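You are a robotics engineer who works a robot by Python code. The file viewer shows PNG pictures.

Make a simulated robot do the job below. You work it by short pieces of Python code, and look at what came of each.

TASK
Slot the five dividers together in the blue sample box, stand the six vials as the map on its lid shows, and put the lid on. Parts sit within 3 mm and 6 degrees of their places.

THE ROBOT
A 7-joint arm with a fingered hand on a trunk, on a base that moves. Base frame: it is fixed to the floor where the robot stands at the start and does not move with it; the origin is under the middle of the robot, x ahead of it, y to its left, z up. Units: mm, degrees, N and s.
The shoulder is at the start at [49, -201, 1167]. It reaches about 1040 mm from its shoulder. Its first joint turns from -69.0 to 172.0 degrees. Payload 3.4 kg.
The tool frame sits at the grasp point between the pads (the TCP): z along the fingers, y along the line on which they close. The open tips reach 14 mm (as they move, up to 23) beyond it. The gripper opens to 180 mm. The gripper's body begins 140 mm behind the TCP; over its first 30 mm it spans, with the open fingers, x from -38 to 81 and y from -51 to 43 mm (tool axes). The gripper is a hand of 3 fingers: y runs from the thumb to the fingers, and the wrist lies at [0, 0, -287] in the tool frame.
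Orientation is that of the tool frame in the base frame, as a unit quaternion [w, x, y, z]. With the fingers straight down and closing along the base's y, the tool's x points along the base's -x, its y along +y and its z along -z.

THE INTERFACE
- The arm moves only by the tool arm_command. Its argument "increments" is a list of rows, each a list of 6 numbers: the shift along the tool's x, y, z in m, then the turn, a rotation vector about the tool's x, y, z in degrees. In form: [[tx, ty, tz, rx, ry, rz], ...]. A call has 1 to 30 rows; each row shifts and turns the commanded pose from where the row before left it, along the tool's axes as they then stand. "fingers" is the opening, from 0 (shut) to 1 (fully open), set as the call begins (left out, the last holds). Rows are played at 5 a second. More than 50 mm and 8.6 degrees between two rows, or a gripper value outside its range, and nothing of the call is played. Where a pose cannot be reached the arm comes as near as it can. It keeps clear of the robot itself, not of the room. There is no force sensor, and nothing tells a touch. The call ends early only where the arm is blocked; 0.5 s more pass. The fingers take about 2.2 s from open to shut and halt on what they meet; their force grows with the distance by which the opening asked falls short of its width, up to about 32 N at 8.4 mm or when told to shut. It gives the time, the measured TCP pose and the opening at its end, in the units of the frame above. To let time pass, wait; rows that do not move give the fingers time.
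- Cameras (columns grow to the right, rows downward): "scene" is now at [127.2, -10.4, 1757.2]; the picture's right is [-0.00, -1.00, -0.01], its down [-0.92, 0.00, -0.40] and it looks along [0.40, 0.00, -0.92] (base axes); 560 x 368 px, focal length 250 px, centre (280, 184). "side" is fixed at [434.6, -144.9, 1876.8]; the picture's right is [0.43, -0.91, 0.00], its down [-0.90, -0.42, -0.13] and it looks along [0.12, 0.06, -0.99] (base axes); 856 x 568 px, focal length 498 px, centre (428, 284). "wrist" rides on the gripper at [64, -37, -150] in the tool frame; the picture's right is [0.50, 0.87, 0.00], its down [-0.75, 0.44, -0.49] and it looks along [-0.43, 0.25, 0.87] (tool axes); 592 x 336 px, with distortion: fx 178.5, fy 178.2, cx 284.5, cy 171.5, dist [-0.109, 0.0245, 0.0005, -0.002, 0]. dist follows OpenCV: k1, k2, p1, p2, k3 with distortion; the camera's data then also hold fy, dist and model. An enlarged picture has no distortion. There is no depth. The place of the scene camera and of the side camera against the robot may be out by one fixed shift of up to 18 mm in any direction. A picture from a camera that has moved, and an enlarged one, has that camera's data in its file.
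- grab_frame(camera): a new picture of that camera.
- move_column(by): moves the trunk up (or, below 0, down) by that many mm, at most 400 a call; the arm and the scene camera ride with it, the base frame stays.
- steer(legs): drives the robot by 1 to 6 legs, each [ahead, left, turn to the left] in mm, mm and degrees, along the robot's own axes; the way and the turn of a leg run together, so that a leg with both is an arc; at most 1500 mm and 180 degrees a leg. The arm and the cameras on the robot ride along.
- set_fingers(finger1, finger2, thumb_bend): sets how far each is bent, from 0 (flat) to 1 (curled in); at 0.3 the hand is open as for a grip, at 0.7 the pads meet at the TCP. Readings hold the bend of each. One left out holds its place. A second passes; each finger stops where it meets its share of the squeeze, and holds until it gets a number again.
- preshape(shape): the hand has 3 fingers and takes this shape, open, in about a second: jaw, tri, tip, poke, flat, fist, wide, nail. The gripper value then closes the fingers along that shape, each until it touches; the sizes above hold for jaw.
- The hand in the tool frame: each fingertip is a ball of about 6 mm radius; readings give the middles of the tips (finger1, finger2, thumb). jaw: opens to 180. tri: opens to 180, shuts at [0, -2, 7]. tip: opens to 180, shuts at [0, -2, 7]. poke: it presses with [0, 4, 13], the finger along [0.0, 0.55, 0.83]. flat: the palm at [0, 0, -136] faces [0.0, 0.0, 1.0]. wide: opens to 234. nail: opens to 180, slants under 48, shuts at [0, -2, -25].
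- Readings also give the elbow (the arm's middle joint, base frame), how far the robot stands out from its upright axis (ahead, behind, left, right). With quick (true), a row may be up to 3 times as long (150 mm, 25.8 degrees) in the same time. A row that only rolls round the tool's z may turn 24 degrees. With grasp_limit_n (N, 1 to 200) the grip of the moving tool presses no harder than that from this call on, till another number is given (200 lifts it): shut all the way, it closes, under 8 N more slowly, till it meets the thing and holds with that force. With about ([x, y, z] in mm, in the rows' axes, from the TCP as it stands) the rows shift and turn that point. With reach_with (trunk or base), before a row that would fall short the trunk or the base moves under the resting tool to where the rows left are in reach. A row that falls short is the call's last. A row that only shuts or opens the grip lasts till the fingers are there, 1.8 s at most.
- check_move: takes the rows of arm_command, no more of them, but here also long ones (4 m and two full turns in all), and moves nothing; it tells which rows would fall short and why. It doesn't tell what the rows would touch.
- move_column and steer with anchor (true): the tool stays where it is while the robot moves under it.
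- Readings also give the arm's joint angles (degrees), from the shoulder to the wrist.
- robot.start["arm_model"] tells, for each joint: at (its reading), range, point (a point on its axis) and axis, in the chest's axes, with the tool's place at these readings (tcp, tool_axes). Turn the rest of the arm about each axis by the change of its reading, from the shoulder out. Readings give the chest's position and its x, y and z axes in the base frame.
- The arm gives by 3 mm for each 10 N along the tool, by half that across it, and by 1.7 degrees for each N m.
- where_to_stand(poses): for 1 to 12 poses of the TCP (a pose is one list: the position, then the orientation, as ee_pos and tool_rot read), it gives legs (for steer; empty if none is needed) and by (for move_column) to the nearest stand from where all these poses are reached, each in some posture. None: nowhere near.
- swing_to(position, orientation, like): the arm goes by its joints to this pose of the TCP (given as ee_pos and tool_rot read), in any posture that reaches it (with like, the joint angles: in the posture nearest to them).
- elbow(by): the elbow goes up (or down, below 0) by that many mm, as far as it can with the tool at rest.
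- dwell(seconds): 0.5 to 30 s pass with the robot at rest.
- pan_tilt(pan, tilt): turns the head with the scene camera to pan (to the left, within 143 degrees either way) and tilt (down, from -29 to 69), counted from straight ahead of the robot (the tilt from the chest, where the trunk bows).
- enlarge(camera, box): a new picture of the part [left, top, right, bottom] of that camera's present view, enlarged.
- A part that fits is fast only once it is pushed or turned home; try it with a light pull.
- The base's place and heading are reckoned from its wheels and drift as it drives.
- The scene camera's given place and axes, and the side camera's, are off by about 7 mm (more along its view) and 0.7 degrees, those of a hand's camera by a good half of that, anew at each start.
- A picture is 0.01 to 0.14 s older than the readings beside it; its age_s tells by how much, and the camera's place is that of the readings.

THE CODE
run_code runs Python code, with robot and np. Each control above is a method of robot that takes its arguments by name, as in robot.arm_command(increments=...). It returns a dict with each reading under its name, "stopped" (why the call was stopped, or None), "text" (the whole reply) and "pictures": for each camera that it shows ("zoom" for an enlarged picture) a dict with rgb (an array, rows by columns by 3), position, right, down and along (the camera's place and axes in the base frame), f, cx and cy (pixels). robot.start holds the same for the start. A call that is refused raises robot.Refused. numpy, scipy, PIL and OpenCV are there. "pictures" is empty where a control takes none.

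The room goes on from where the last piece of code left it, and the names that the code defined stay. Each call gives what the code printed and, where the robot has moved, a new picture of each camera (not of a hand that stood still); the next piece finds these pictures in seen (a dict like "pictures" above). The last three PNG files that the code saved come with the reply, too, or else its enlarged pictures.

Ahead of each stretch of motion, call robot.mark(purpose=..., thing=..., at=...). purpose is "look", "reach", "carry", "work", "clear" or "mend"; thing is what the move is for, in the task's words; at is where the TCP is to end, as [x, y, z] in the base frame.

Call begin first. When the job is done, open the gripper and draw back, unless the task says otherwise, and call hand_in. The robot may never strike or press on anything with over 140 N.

Request:
begin()

```text
The code runs in /workdir/runs/start0.
time: 0.0
ee_pos: [316.7, -417.3, 1162.5]
tool_rot: [0.0, 0.0, 1.0, 0.0]
grip_width: 180.2
shape: jaw
bend: [0.3, 0.3, 0.3]
fingertips: [[83.2, 48.3, 7.7], [-82.7, 47.9, 6.6], [0.0, -96.3, 6.8]]
joint angles: [28.2, 111.9, 6.0, 107.7, -60.1, 110.4, 109.8]
elbow: [20.2, -555.9, 1315.8]
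trunk travel left (down, up): [-275.0, 267.0]
robot x, y, heading: [0.3, -3.5, -0.2]
stands out: [411.0, 256.0, 237.0, 643.0]
chest position: [30.3, -7.6, 1169.3]
chest axes: [[0.9952, 0.0006, -0.0974], [0.0, 1.0, 0.0059], [0.0974, -0.0058, 0.9952]]
head pan, tilt: [-0.1, 66.4]
at 0 s; pictures: scene, wrist, side
```

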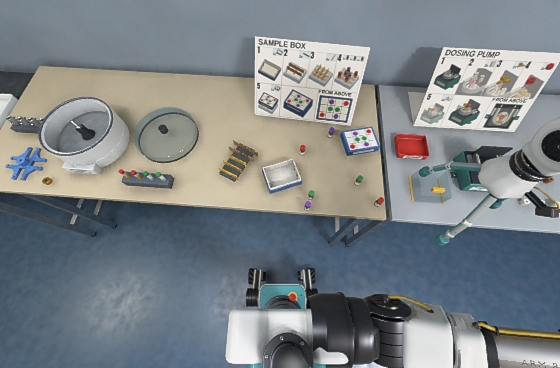

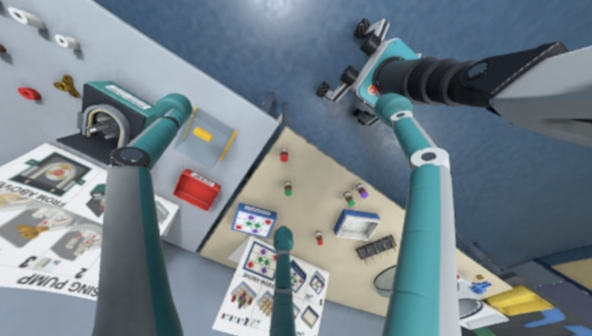

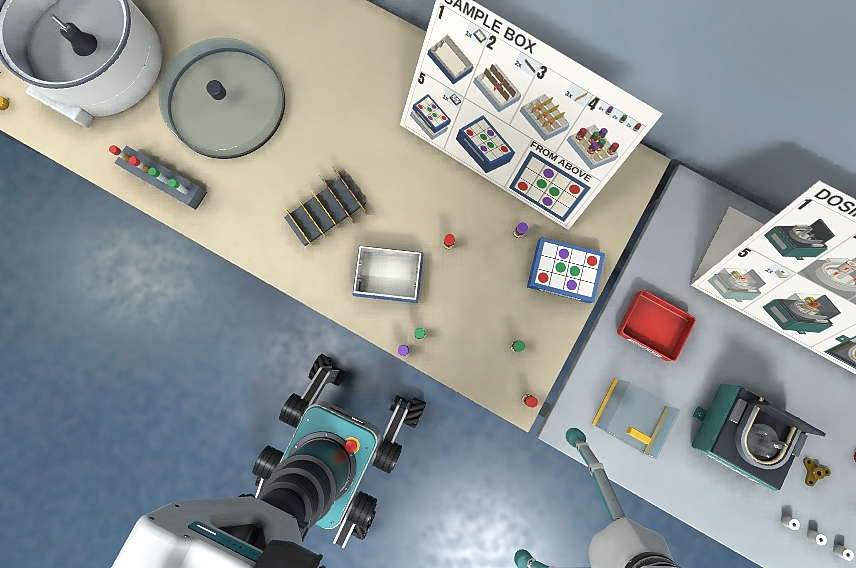

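```python
print(robot.start.keys())
print(robot.start['arm_model'])
from PIL import Image
def zoom(cam, box, name=None):
    r=robot.enlarge(camera=cam, box=box)
    p=r['pictures']['zoom']
    if name: Image.fromarray(p['rgb']).save(name)
    return p
z1=zoom('side',[395,0,675,235],'z1.png')
z2=zoom('side',[270,155,440,315],'z2.png')
z3=zoom('side',[500,215,620,315],'z3.png')
print({k:v for k,v in z1.items() if k!='rgb'}, z1['rgb'].shape)
print({k:v for k,v in robot.start['pictures']['wrist'].items() if k!='rgb'})
```

```text
dict_keys(['stopped', 'text', 'time', 'ee_pos', 'tool_rot', 'grip_width', 'shape', 'bend', 'fingertips', 'joint angles', 'elbow', 'trunk travel left (down, up)', 'robot x, y, heading', 'stands out', 'chest position', 'chest axes', 'head pan, tilt', 'pictures', 'arm_model'])
{'at': [28.2, 111.9, 6.02, 107.7, -60.08, 110.36, 109.8], 'range': [[-66.0, 170.0], [-23.0, 147.0], [-147.0, 147.0], [2.0, 144.0], [-164.0, 164.0], [-115.0, 115.0], [-172.0, 172.0]], 'point': [[18.0, -119.2, 1.2], [17.9, -194.1, 1.6], [-2.5, -301.0, 40.1], [-23.7, -549.0, 148.0], [75.0, -540.4, 212.3], [256.6, -400.3, 313.1], [261.9, -400.9, 258.4]], 'axis': [[-0.0006, -1.0, 0.0058], [-0.8805, -0.0023, -0.474], [-0.1774, -0.9258, 0.3339], [-0.5294, 0.3758, 0.7606], [0.8443, 0.3214, 0.4289], [-0.3363, 0.9408, -0.043], [0.0974, -0.0106, -0.9952]], 'slides': [False, False, False, False, False, False, False], 'tcp': [284.5, -403.4, 27.3], 'tool_axes': [[-0.9952, -0.0002, -0.0974], [0.0008, 0.9999, -0.0106], [0.0974, -0.0106, -0.9952]]}
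{'position': array([ 434.6, -144.9, 1876.8]), 'right': array([ 0.4252, -0.9051,  0.    ]), 'down': array([-0.8971, -0.4214, -0.1327]), 'along': array([ 0.1201,  0.0564, -0.9912]), 'f': 1202.9, 'cx': 169.4, 'cy': 686.4, 'age_s': 0.026} (568, 856, 3)
{'position': array([ 254.3, -454.4, 1312.4]), 'right': array([-0.4991,  0.8665,  0.0038]), 'down': array([0.7556, 0.433 , 0.4915]), 'along': array([ 0.4243,  0.2483, -0.8709]), 'f': 178.5, 'cx': 284.5, 'cy': 171.5, 'fy': 178.2, 'dist': array([-0.109 ,  0.0245,  0.0005, -0.002 ,  0.    ]), 'model': 'radial', 'age_s': 0.017}
at 0 s; pictures: z1.png, z2.png, z3.png
```

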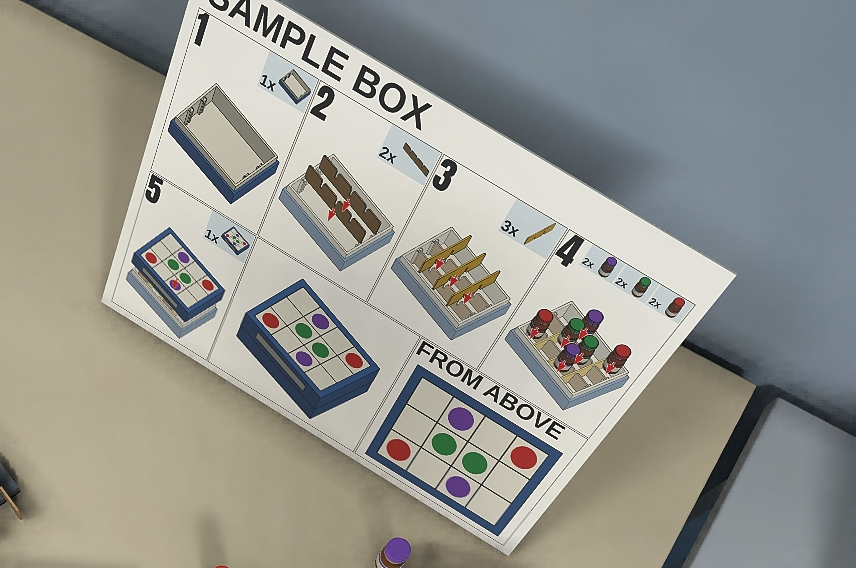

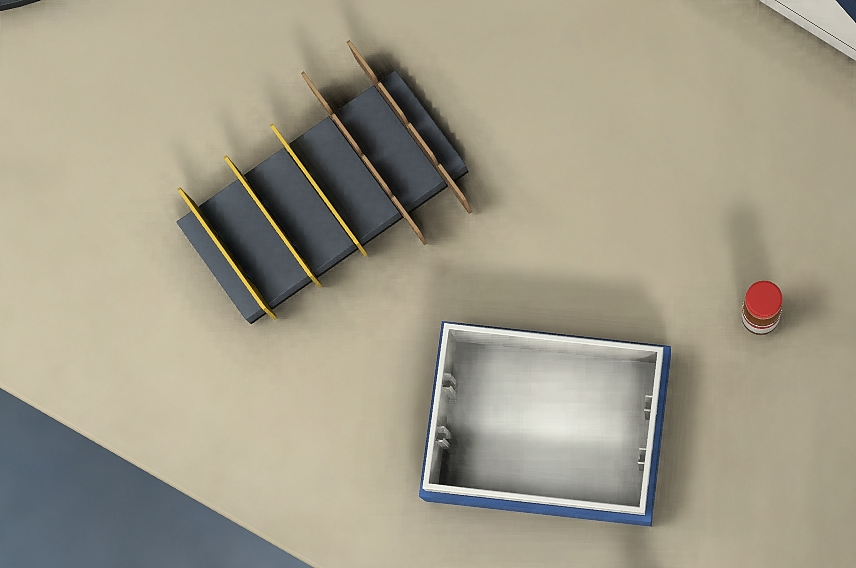

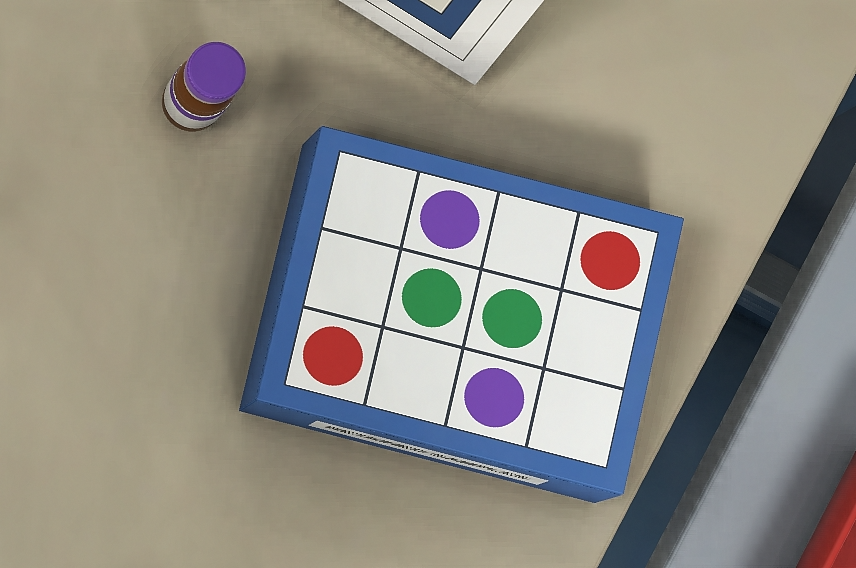

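```python
z1=zoom('side',[420,20,540,120],'z1.png')
z2=zoom('side',[515,70,645,175],'z2.png')
z3=zoom('scene',[210,120,320,200],'z3.png')
```

```text
at 0 s; pictures: z1.png, z2.png, z3.png
```

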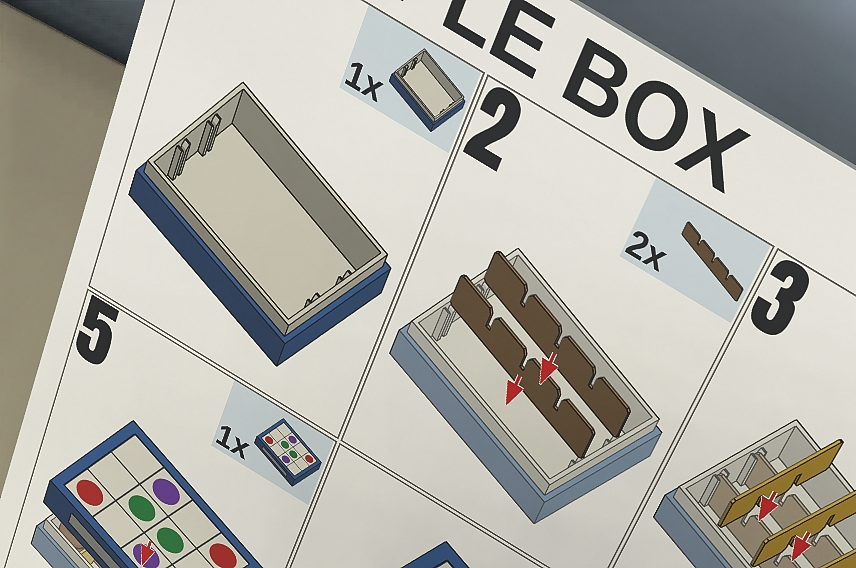

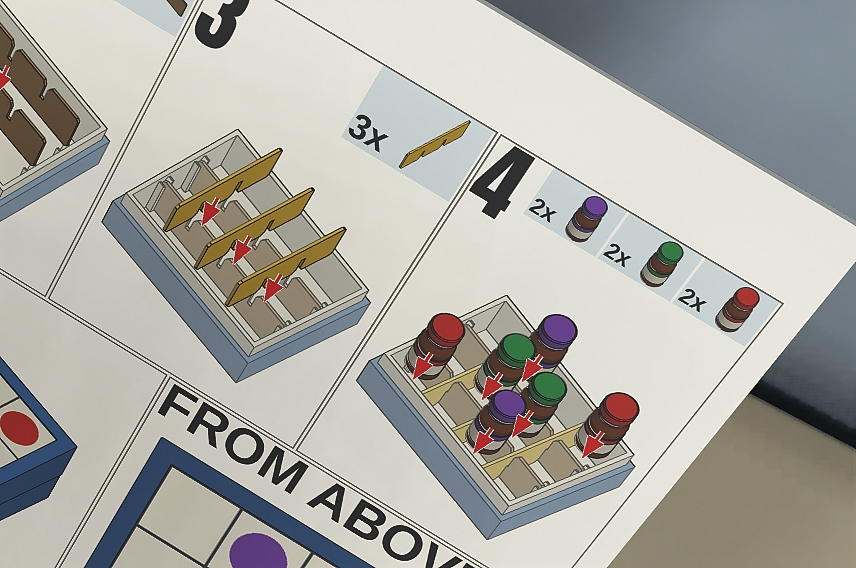

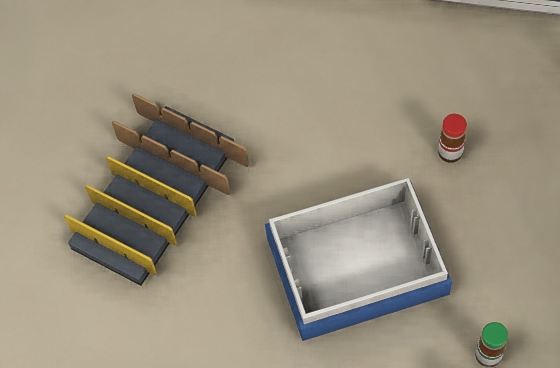

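```python
import cv2, pickle
P={}
def Z(cam,cx,cy,k=6,name=None):
    W,H=(856,568) if cam=='side' else ((560,368) if cam=='scene' else (592,336))
    w,h=W/k,H/k
    box=[int(round(cx-w/2)),int(round(cy-h/2)),int(round(cx+w/2)),int(round(cy+h/2))]
    p=zoom(cam,box)
    if name:
        P[name]=p
        Image.fromarray(p['rgb']).save(name+'.png')
    return p
def up(name,box,k,out):
    im=Image.fromarray(P[name]['rgb']).crop(box)
    im=im.resize((int(im.width*k),int(im.height*k)),Image.BICUBIC); im.save(out)
Z('side',388,273,6,'sd_box'); Z('side',326,207,6,'sd_rack'); Z('scene',282,177,6,'sc_box')
for n in P: print(n,{k:v for k,v in P[n].items() if k!='rgb'})
```

```text
sd_box {'position': array([ 434.6, -144.9, 1876.8]), 'right': array([ 0.4252, -0.9051,  0.    ]), 'down': array([-0.8971, -0.4214, -0.1327]), 'along': array([ 0.1201,  0.0564, -0.9912]), 'f': 3000.1, 'cx': 669.1, 'cy': 350.3, 'age_s': 0.026}
sd_rack {'position': array([ 434.6, -144.9, 1876.8]), 'right': array([ 0.4252, -0.9051,  0.    ]), 'down': array([-0.8971, -0.4214, -0.1327]), 'along': array([ 0.1201,  0.0564, -0.9912]), 'f': 3000.1, 'cx': 1042.9, 'cy': 748.2, 'age_s': 0.026}
sc_box {'position': array([ 127.2,  -10.4, 1757.2]), 'right': array([-0.0012, -1.    , -0.0059]), 'down': array([-0.9168,  0.0034, -0.3993]), 'along': array([ 0.3993,  0.0049, -0.9168]), 'f': 1484.0, 'cx': 268.1, 'cy': 225.5, 'age_s': 0.043}
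at 0 s; pictures: sd_box.png, sd_rack.png, sc_box.png
```

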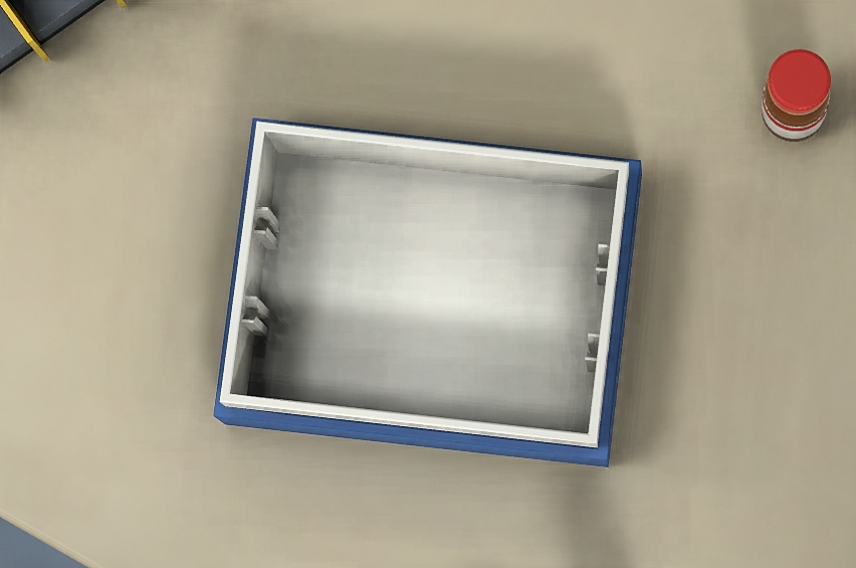

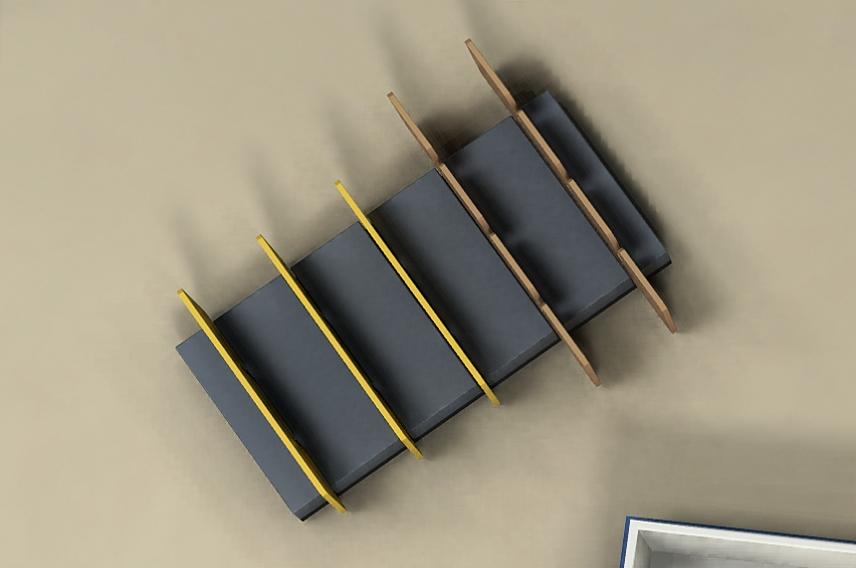

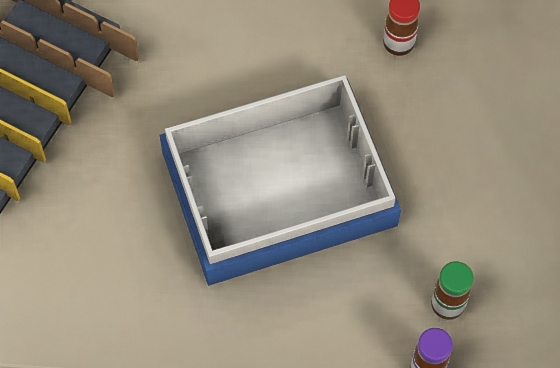

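```python
Z('scene',238,161,6,'sc_rack'); Z('scene',360,141,6,'sc_lid'); Z('side',566,270,6,'sd_lid')
up('sc_rack',(150,60,410,320),4,'a.png')
up('sc_lid',(130,60,430,300),3,'b.png')
up('sc_box',(140,50,420,300),4,'c.png')
```

```text
at 0 s; pictures: a.png, b.png, c.png
```

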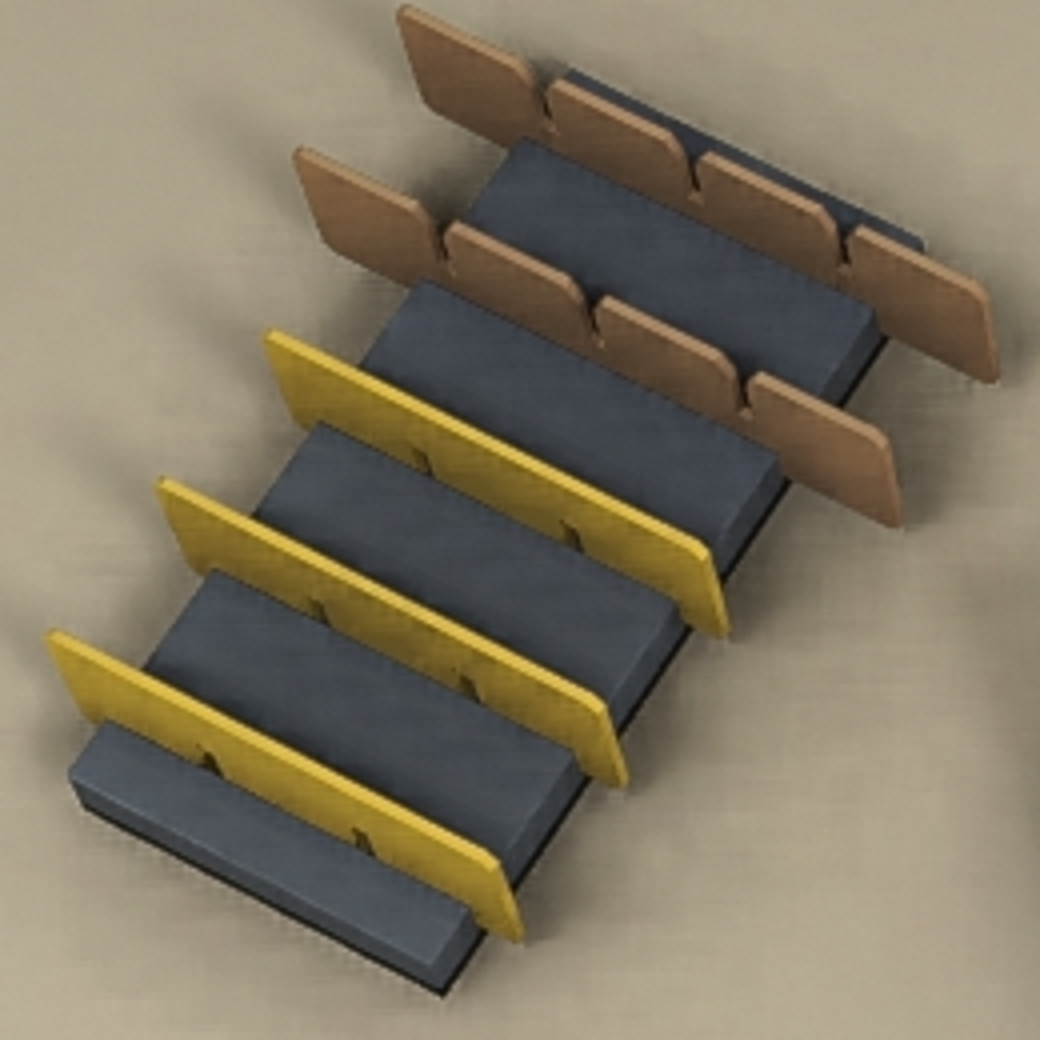

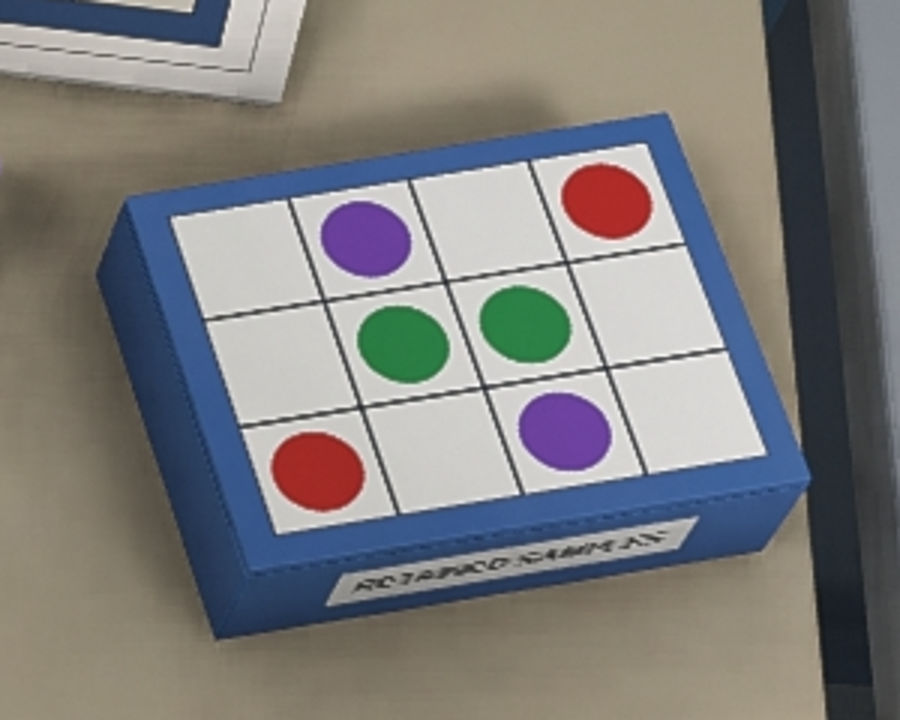

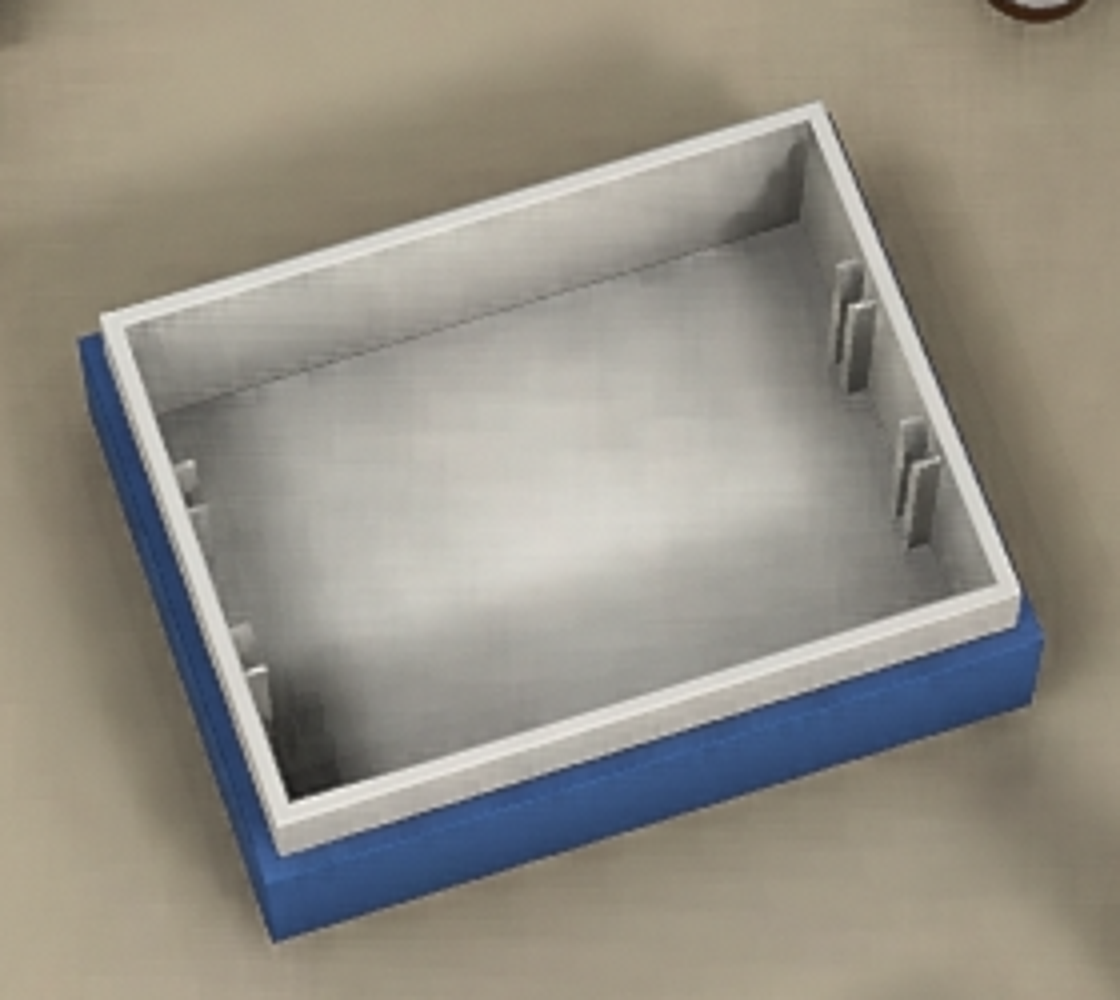

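```python
from scipy.spatial.transform import Rotation as Rot
from scipy.optimize import least_squares
np.set_printoptions(precision=2,suppress=True,linewidth=150)
def camR(p): return np.array([p['right'],p['down'],p['along']],float)
def ray(p,u,v):
    d=camR(p).T@np.array([(u-p['cx'])/p['f'],(v-p['cy'])/p.get('fy',p['f']),1.0]); return np.array(p['position'],float),d/np.linalg.norm(d)
def proj(p,X):
    X=np.atleast_2d(X); c=(X-p['position'])@camR(p).T
    x,y=c[:,0]/c[:,2],c[:,1]/c[:,2]
    if p.get('dist') is not None:
        k1,k2,p1,p2,k3=p['dist']; r2=x*x+y*y; s=1+k1*r2+k2*r2**2+k3*r2**3
        x,y=x*s+2*p1*x*y+p2*(r2+2*x*x), y*s+p1*(r2+2*y*y)+2*p2*x*y
    return np.c_[p['f']*x+p['cx'],p.get('fy',p['f'])*y+p['cy']]
def tri(*obs):
    A=np.zeros((3,3));b=np.zeros(3);rs=[]
    for p,u,v in obs:
        o,d=ray(p,u,v);M=np.eye(3)-np.outer(d,d);A+=M;b+=M@o;rs.append((o,M))
    X=np.linalg.solve(A,b);return X,[round(float(np.linalg.norm(M@(X-o))),1) for o,M in rs]
def onz(p,u,v,z):
    o,d=ray(p,u,v);return o+d*(z-o[2])/d[2]
sd=[(257,121),(628,163),(597,443),(221,402)]
sc=[(165.25,129),(345,75.25),(395,197),(209.25,255.5)]
for a,b in zip(sd,sc): print(tri((P['sd_box'],*a),(P['sc_box'],*b)))
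Z('wrist',357,225,6,'w0_box');Z('wrist',255,220,6,'w0_lid');Z('wrist',377,250,6,'w0_rack')
print({k:v for k,v in P['w0_box'].items() if k!='rgb'})
```

```text
(array([561.31,  61.4 , 916.89]), [2.1, 2.1])
(array([600.26, -53.87, 916.01]), [2.1, 2.1])
(array([513.29, -83.53, 916.08]), [1.6, 1.6])
(array([473.77,  31.61, 917.31]), [1.6, 1.6])
{'position': array([ 254.3, -454.4, 1312.4]), 'right': array([-0.5 ,  0.87,  0.  ]), 'down': array([0.76, 0.43, 0.49]), 'along': array([ 0.42,  0.25, -0.87]), 'f': 958.9, 'cx': -120.6, 'cy': -138.1, 'age_s': 0.017}
at 0 s; pictures: w0_box.png, w0_lid.png, w0_rack.png
```

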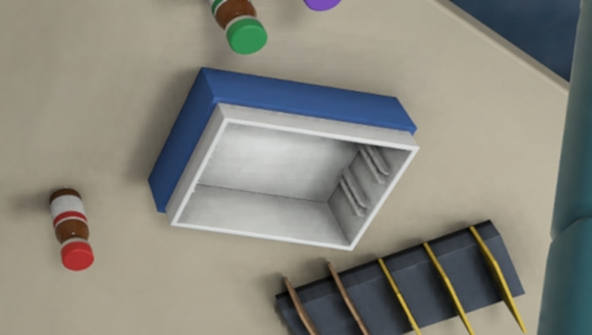

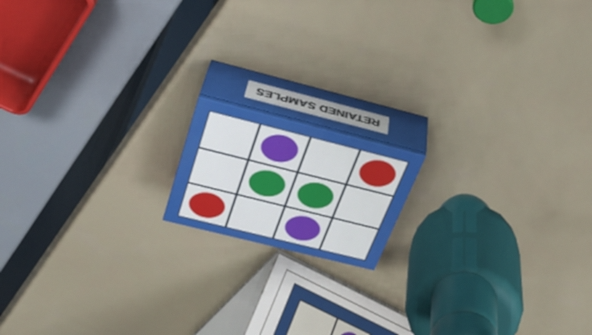

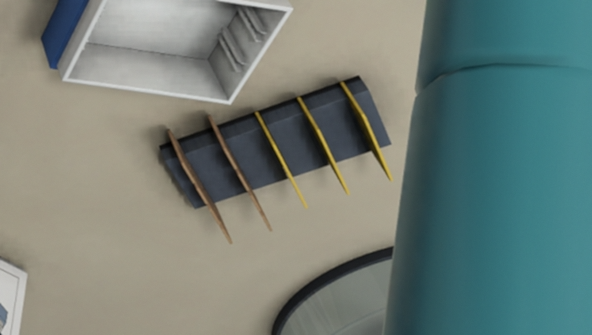

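```python
import time; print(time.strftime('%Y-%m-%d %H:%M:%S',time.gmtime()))
S=robot.start
def Rq(q): return Rot.from_quat([q[1],q[2],q[3],q[0]]).as_matrix()
def qR(R):
    q=Rot.from_matrix(R).as_quat(); return [q[3],q[0],q[1],q[2]]
tips=np.array(S['ee_pos'])+np.array(S['fingertips'])@Rq(S['tool_rot']).T
print(tips, S['tool_rot'])
for c in ['side','scene','wrist']: print(c,proj(S['pictures'][c],tips))
Z('side',590,470,5,'t1'); Z('scene',490,190,3,'t2'); Z('wrist',283,270,3,'t3')
```

```text
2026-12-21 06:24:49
[[ 233.5 -369.  1154.8]
 [ 399.4 -369.4 1155.9]
 [ 316.7 -513.6 1155.7]] [0.0, 0.0, 1.0, 0.0]
side [[514.02 555.74]
 [562.28 442.26]
 [635.62 545.24]]
scene [[432.63 243.81]
 [417.58 179.95]
 [482.72 209.91]]
wrist [[379.57 107.77]
 [284.98 227.5 ]
 [188.61 107.66]]
Traceback (most recent call last):
  File "code6", line 9, in <module>
    Z('side',590,470,5,'t1'); Z('scene',490,190,3,'t2'); Z('wrist',283,270,3,'t3')
                              ~^^^^^^^^^^^^^^^^^^^^^^^^
  File "code3", line 7, in Z
    p=zoom(cam,box)
  File "code1", line 5, in zoom
    r=robot.enlarge(camera=cam, box=box)
Refused: 583 is not a number from 0 to 560
at 0 s; pictures: t1.png
```

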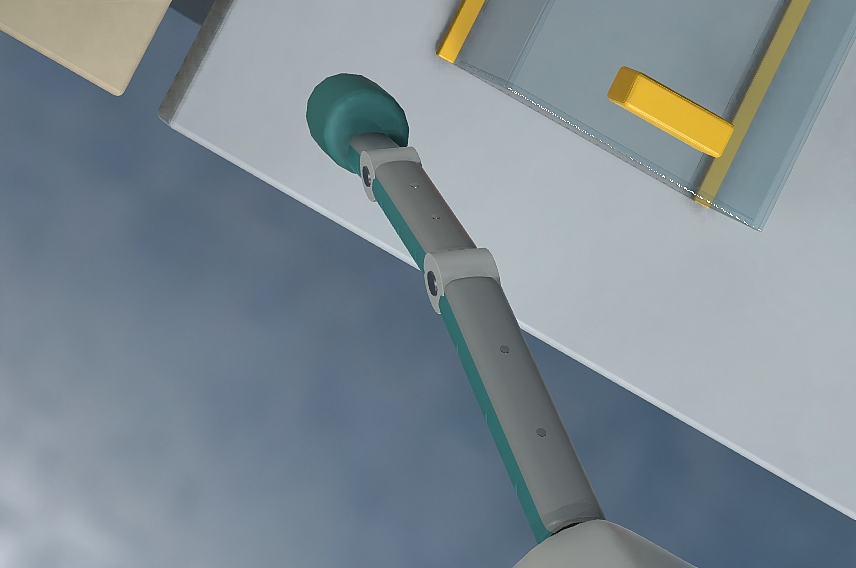

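```python
def Z(cam,cx,cy,k=6,name=None,save=True):
    W,H=(856,568) if cam=='side' else ((560,368) if cam=='scene' else (592,336))
    w,h=int(round(W/k)),int(round(H/k))
    l=int(np.clip(round(cx-w/2),0,W-w)); t=int(np.clip(round(cy-h/2),0,H-h))
    p=zoom(cam,[l,t,l+w,t+h])
    if name:
        P[name]=p
        if save: Image.fromarray(p['rgb']).save(name+'.png')
    return p
def draw(p,pts=(),lines=(),out='o.png',k=1,box=None,col=(255,0,255),r=3):
    if isinstance(p,str): p=P[p]
    im=p['rgb'].copy()
    if box is None: box=(0,0,im.shape[1],im.shape[0])
    im=cv2.resize(im[box[1]:box[3],box[0]:box[2]],None,fx=k,fy=k,interpolation=cv2.INTER_CUBIC)
    f=lambda q:(int(round(((q[0]-box[0]+0.5)*k-0.5)*16)),int(round(((q[1]-box[1]+0.5)*k-0.5)*16)))
    if len(pts):
        for q in proj(p,np.array(pts)): cv2.circle(im,f(q),r*16,col,1,cv2.LINE_AA,4)
    for L in lines:
        q=proj(p,np.array(L))
        for a,b in zip(q[:-1],q[1:]): cv2.line(im,f(a),f(b),col,1,cv2.LINE_AA,4)
    Image.fromarray(im).save(out)
Z('scene',460,205,4,'t2',False); Z('wrist',283,150,2,'t3',False);Z('wrist',283,265,4,'t4',False)
draw('t2',tips,out='a.png',k=2);draw('t3',tips,out='b.png',k=2);draw('t4',tips,out='c.png',k=2)
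```

```text
at 0 s; pictures: a.png, b.png, c.png
```

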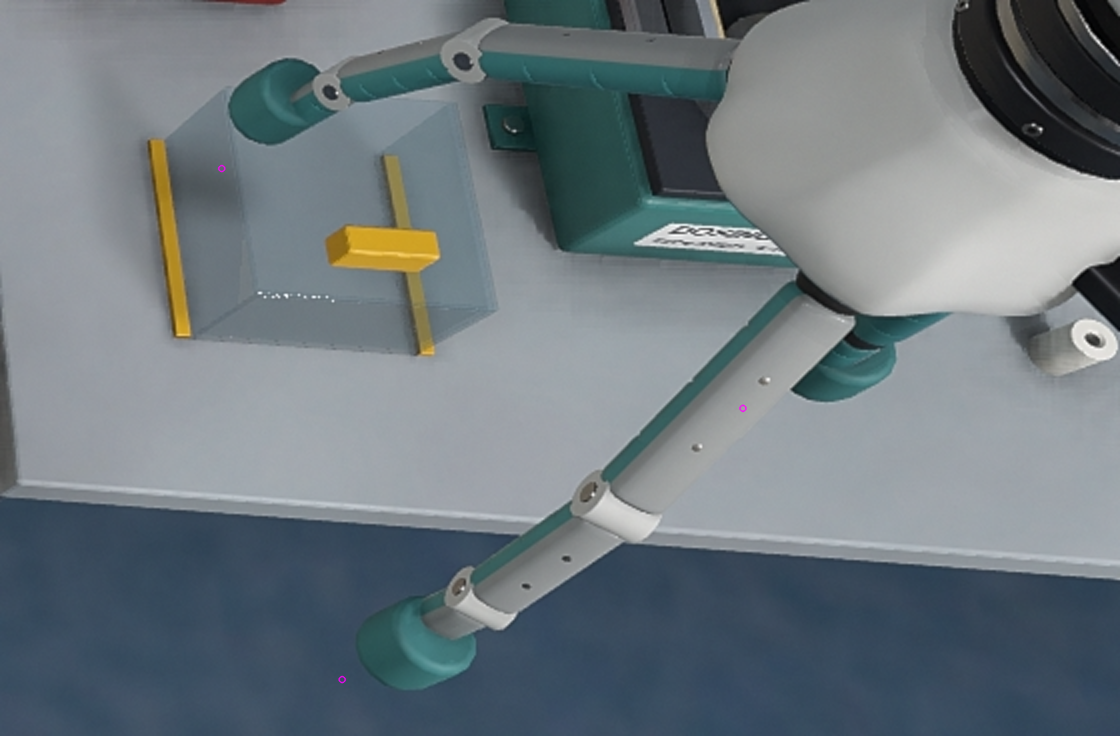

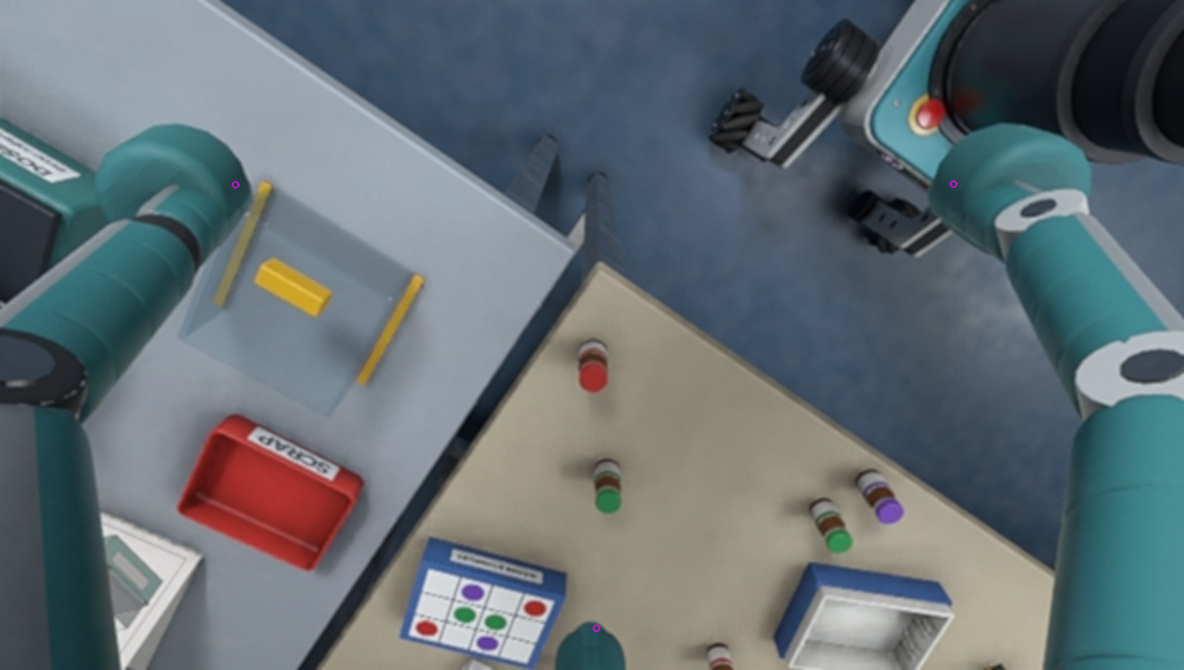

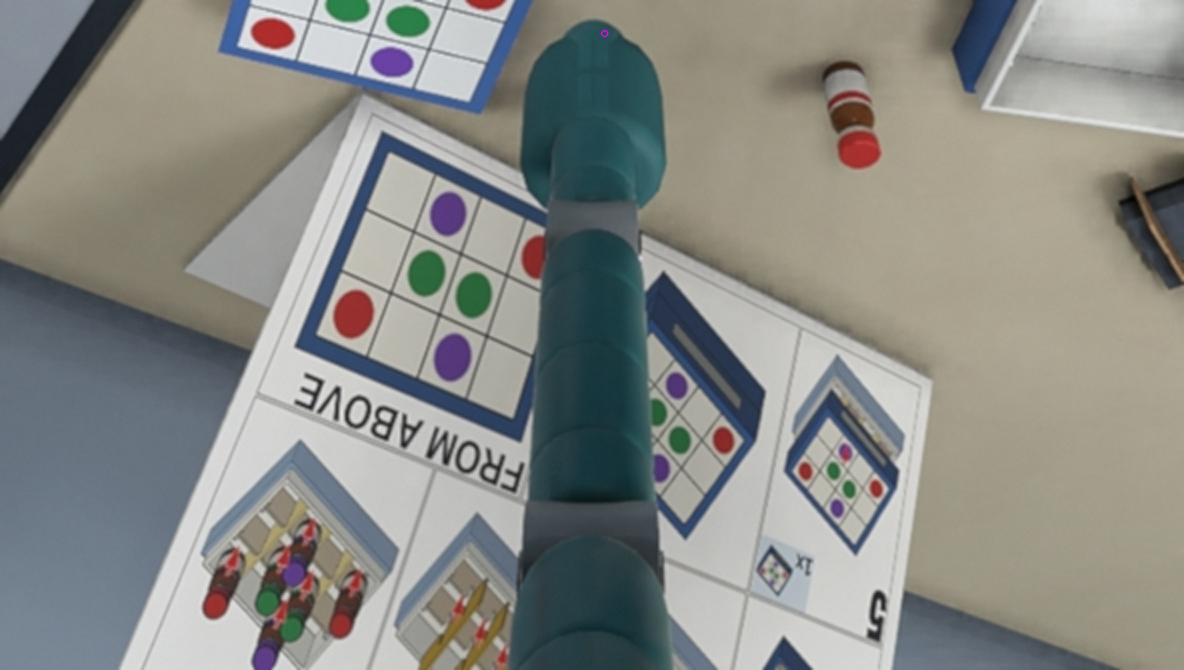

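```python
for n,(x,y) in dict(sd_v1=(412,340),sd_v2=(524,373),sd_v3=(485,236)).items(): Z('side',x,y,6,n,False)
for n,(x,y) in dict(sc_v1=(310,200),sc_v2=(370,191),sc_v3=(317,141)).items(): Z('scene',x,y,6,n,False)
for n,(x,y) in dict(w0_v1=(355,193),w0_v2=(286,172),w0_v3=(318,238)).items(): Z('wrist',x,y,6,n,False)
def montage(names,out,cols=3,k=1):
    ims=[cv2.resize(P[n]['rgb'],None,fx=k,fy=k,interpolation=cv2.INTER_CUBIC) for n in names]
    h=max(i.shape[0] for i in ims);w=max(i.shape[1] for i in ims)
    rows=(len(ims)+cols-1)//cols
    M=np.zeros((rows*h,cols*w,3),np.uint8)
    for j,i in enumerate(ims): M[(j//cols)*h:(j//cols)*h+i.shape[0],(j%cols)*w:(j%cols)*w+i.shape[1]]=i
    Image.fromarray(M).save(out)
montage(['sd_v1','sd_v2','sd_v3','sd_lid'],'a.png',2)
montage(['sc_v1','sc_v2','sc_v3','w0_v1','w0_v2','w0_v3'],'b.png',3)
```

```text
at 0 s; pictures: a.png, b.png
```

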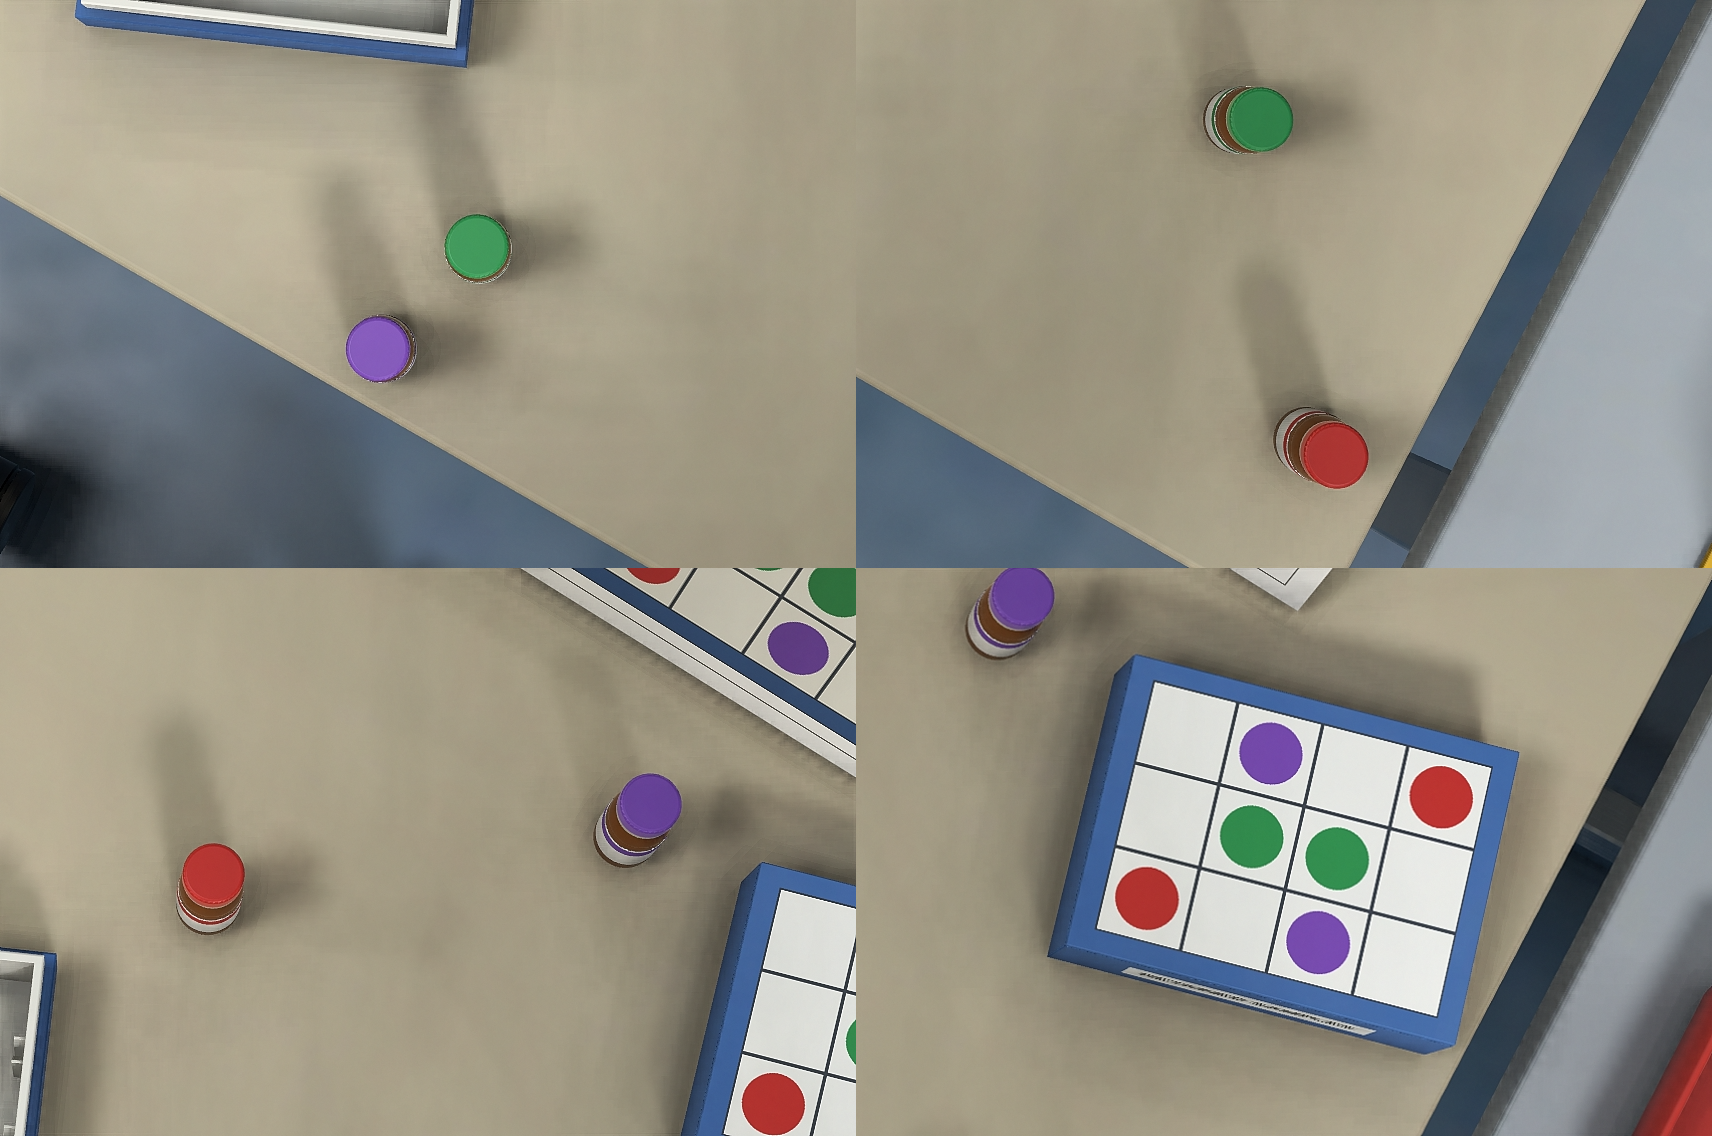

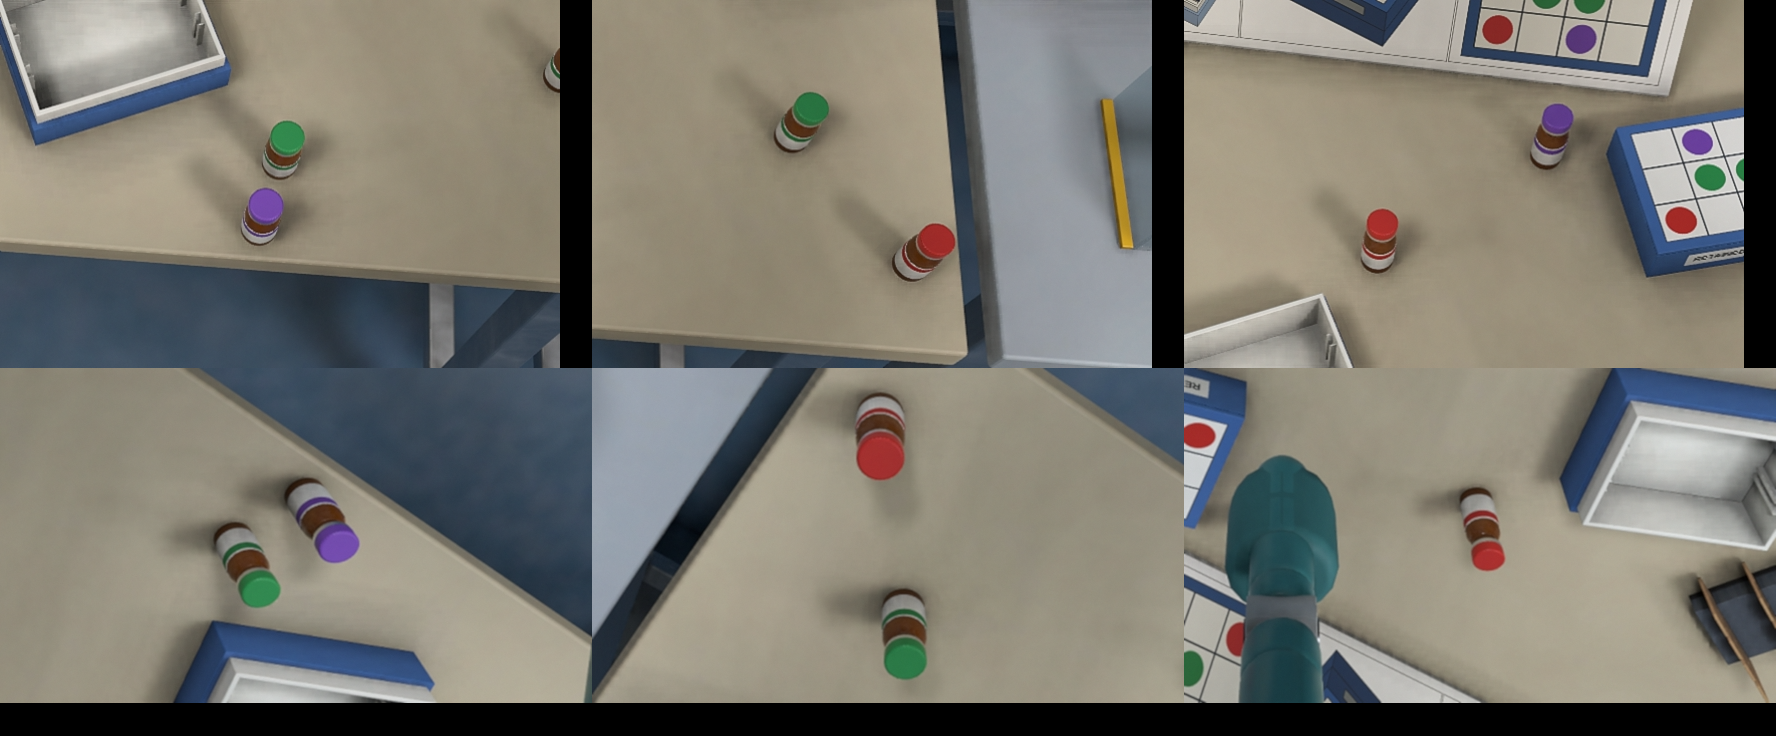

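```python
from scipy import ndimage as ndi
def blobs(p,col,amin=150):
    if isinstance(p,str): p=P[p]
    hsv=cv2.cvtColor(cv2.GaussianBlur(p['rgb'],(0,0),0.7),cv2.COLOR_RGB2HSV).astype(int); h,s,v=hsv[...,0],hsv[...,1],hsv[...,2]
    m={'r':((h<6)|(h>172))&(s>120)&(v>90),'g':(h>55)&(h<85)&(s>85)&(v>55),'p':(h>122)&(h<150)&(s>75)&(v>70)}[col]
    m=ndi.binary_opening(m,iterations=2)
    L,n=ndi.label(m);out=[]
    for i in range(1,n+1):
        mm=ndi.binary_fill_holes(L==i);ys,xs=np.nonzero(mm)
        if len(xs)>=amin: out.append((xs.mean(),ys.mean(),len(xs)))
    return out
def near(p,col,u,v):
    b=blobs(p,col); j=np.argmin([np.hypot(x-u,y-v) for x,y,a in b]); 
    assert np.hypot(b[j][0]-u,b[j][1]-v)<15,(p,col,u,v,b)
    return b[j][:2]
for n in ['sd_lid','sc_lid','w0_lid','sd_v1','sd_v2','sd_v3','sc_v1','sc_v2','sc_v3','w0_v1','w0_v2','w0_v3']:
    print(n,{c:[tuple(np.round(b,1)) for b in blobs(n,c)] for c in 'rgp'}.__repr__().replace('np.float64',''))
def edgeline(p,a,b,w=4,sign=0,t0=0.12,t1=0.88,n=30,ch=None):
    if isinstance(p,str): p=P[p]
    im=p['rgb'].astype(np.float32); g=im.mean(2) if ch is None else im@np.array(ch,np.float32)
    a=np.array(a,float);b=np.array(b,float);d=(b-a)/np.linalg.norm(b-a);nn=np.array([-d[1],d[0]])
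    ss=np.arange(-w,w+.01,.25);pts=[]
    for t in np.linspace(t0,t1,n):
        c=a+(b-a)*t
        pr=np.mean([ndi.map_coordinates(g,[(c+d*e)[1]+ss*nn[1],(c+d*e)[0]+ss*nn[0]],order=1,mode='nearest') for e in(-2,-1,0,1,2)],0)
        gr=ndi.gaussian_filter1d(pr,2.5,order=1); gr=np.abs(gr) if sign==0 else gr*sign
        j=np.argmax(gr)
        if 0<j<len(ss)-1:
            off=0.5*(gr[j-1]-gr[j+1])/(gr[j-1]-2*gr[j]+gr[j+1]-1e-9); pts.append(c+nn*(ss[j]+off*.25))
    pts=np.array(pts,np.float32)
    vx,vy,x0,y0=cv2.fitLine(pts,cv2.DIST_HUBER,0.3,0.01,0.01).ravel()
    return np.array([x0,y0]),np.array([vx,vy]),pts
def isect(l1,l2):
    t=np.linalg.solve(np.c_[l1[1],-l2[1]],l2[0]-l1[0]);return l1[0]+t[0]*l1[1]
up('w0_box',(130,50,440,270),4,'a.png'); up('w0_rack',(140,50,420,260),4,'b.png')
```

```text
sd_lid {'r': [((584.8), (228.8), (2983.0)), ((290.5), (330.0), (3016.0)), ((829.7), (518.0), (5738.0))], 'g': [((395.3), (268.4), (3025.0)), ((480.7), (290.3), (3031.0))], 'p': [((165.6), (29.1), (3117.0)), ((414.5), (185.1), (3009.0)), ((461.7), (374.2), (3086.0))]}
sc_lid {'r': [((54.4), (28.5), (626.0)), ((331.8), (126.7), (542.0)), ((525.3), (208.9), (9164.0)), ((235.5), (216.8), (588.0))], 'g': [((144.5), (4.8), (262.0)), ((304.6), (167.7), (558.0)), ((264.0), (174.4), (561.0))], 'p': [((136.8), (37.9), (622.0)), ((113.7), (116.3), (694.0)), ((251.5), (139.4), (565.0)), ((317.8), (203.4), (599.0))]}
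w0_lid {'r': [((34.6), (45.3), (7120.0)), ((377.0), (173.0), (672.0)), ((206.4), (204.7), (624.0))], 'g': [((492.8), (10.0), (793.0)), ((266.5), (183.0), (675.0)), ((315.0), (194.9), (665.0))], 'p': [((279.0), (148.0), (760.0)), ((302.1), (227.8), (640.0))]}
sd_v1 {'r': [], 'g': [((476.4), (245.9), (3152.0))], 'p': [((377.5), (348.6), (3248.0))]}
sd_v2 {'r': [((478.2), (454.6), (3516.0))], 'g': [((404.1), (119.0), (3253.0))], 'p': []}
sd_v3 {'r': [((654.4), (6.1), (586.0)), ((212.9), (306.8), (3109.0)), ((772.8), (535.7), (2977.0))], 'g': [((834.2), (22.1), (1987.0)), ((851.4), (473.5), (280.0))], 'p': [((797.7), (79.9), (2418.0)), ((649.0), (237.0), (3122.0))]}
sc_v1 {'r': [], 'g': [((286.9), (137.6), (891.0))], 'p': [((265.5), (205.7), (976.0))]}
sc_v2 {'r': [((343.9), (240.7), (1004.0))], 'g': [((218.6), (108.4), (868.0))], 'p': []}
sc_v3 {'r': [((313.2), (29.3), (647.0)), ((496.7), (219.9), (611.0)), ((198.0), (224.2), (785.0))], 'g': [((404.5), (5.1), (286.0)), ((525.7), (177.0), (591.0))], 'p': [((396.6), (38.8), (643.0)), ((373.2), (118.3), (715.0)), ((513.1), (141.6), (587.0))]}
w0_v1 {'r': [], 'g': [((258.9), (220.7), (1144.0))], 'p': [((310.6), (135.5), (164.0)), ((336.6), (174.8), (1285.0))]}
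w0_v2 {'r': [((288.2), (87.7), (1803.0))], 'g': [((313.0), (290.3), (1356.0))], 'p': []}
w0_v3 {'r': [((14.2), (67.1), (594.0)), ((303.6), (187.5), (771.0)), ((51.2), (270.8), (413.0))], 'g': [((7.8), (300.1), (525.0))], 'p': []}
at 0 s; pictures: a.png, b.png
```

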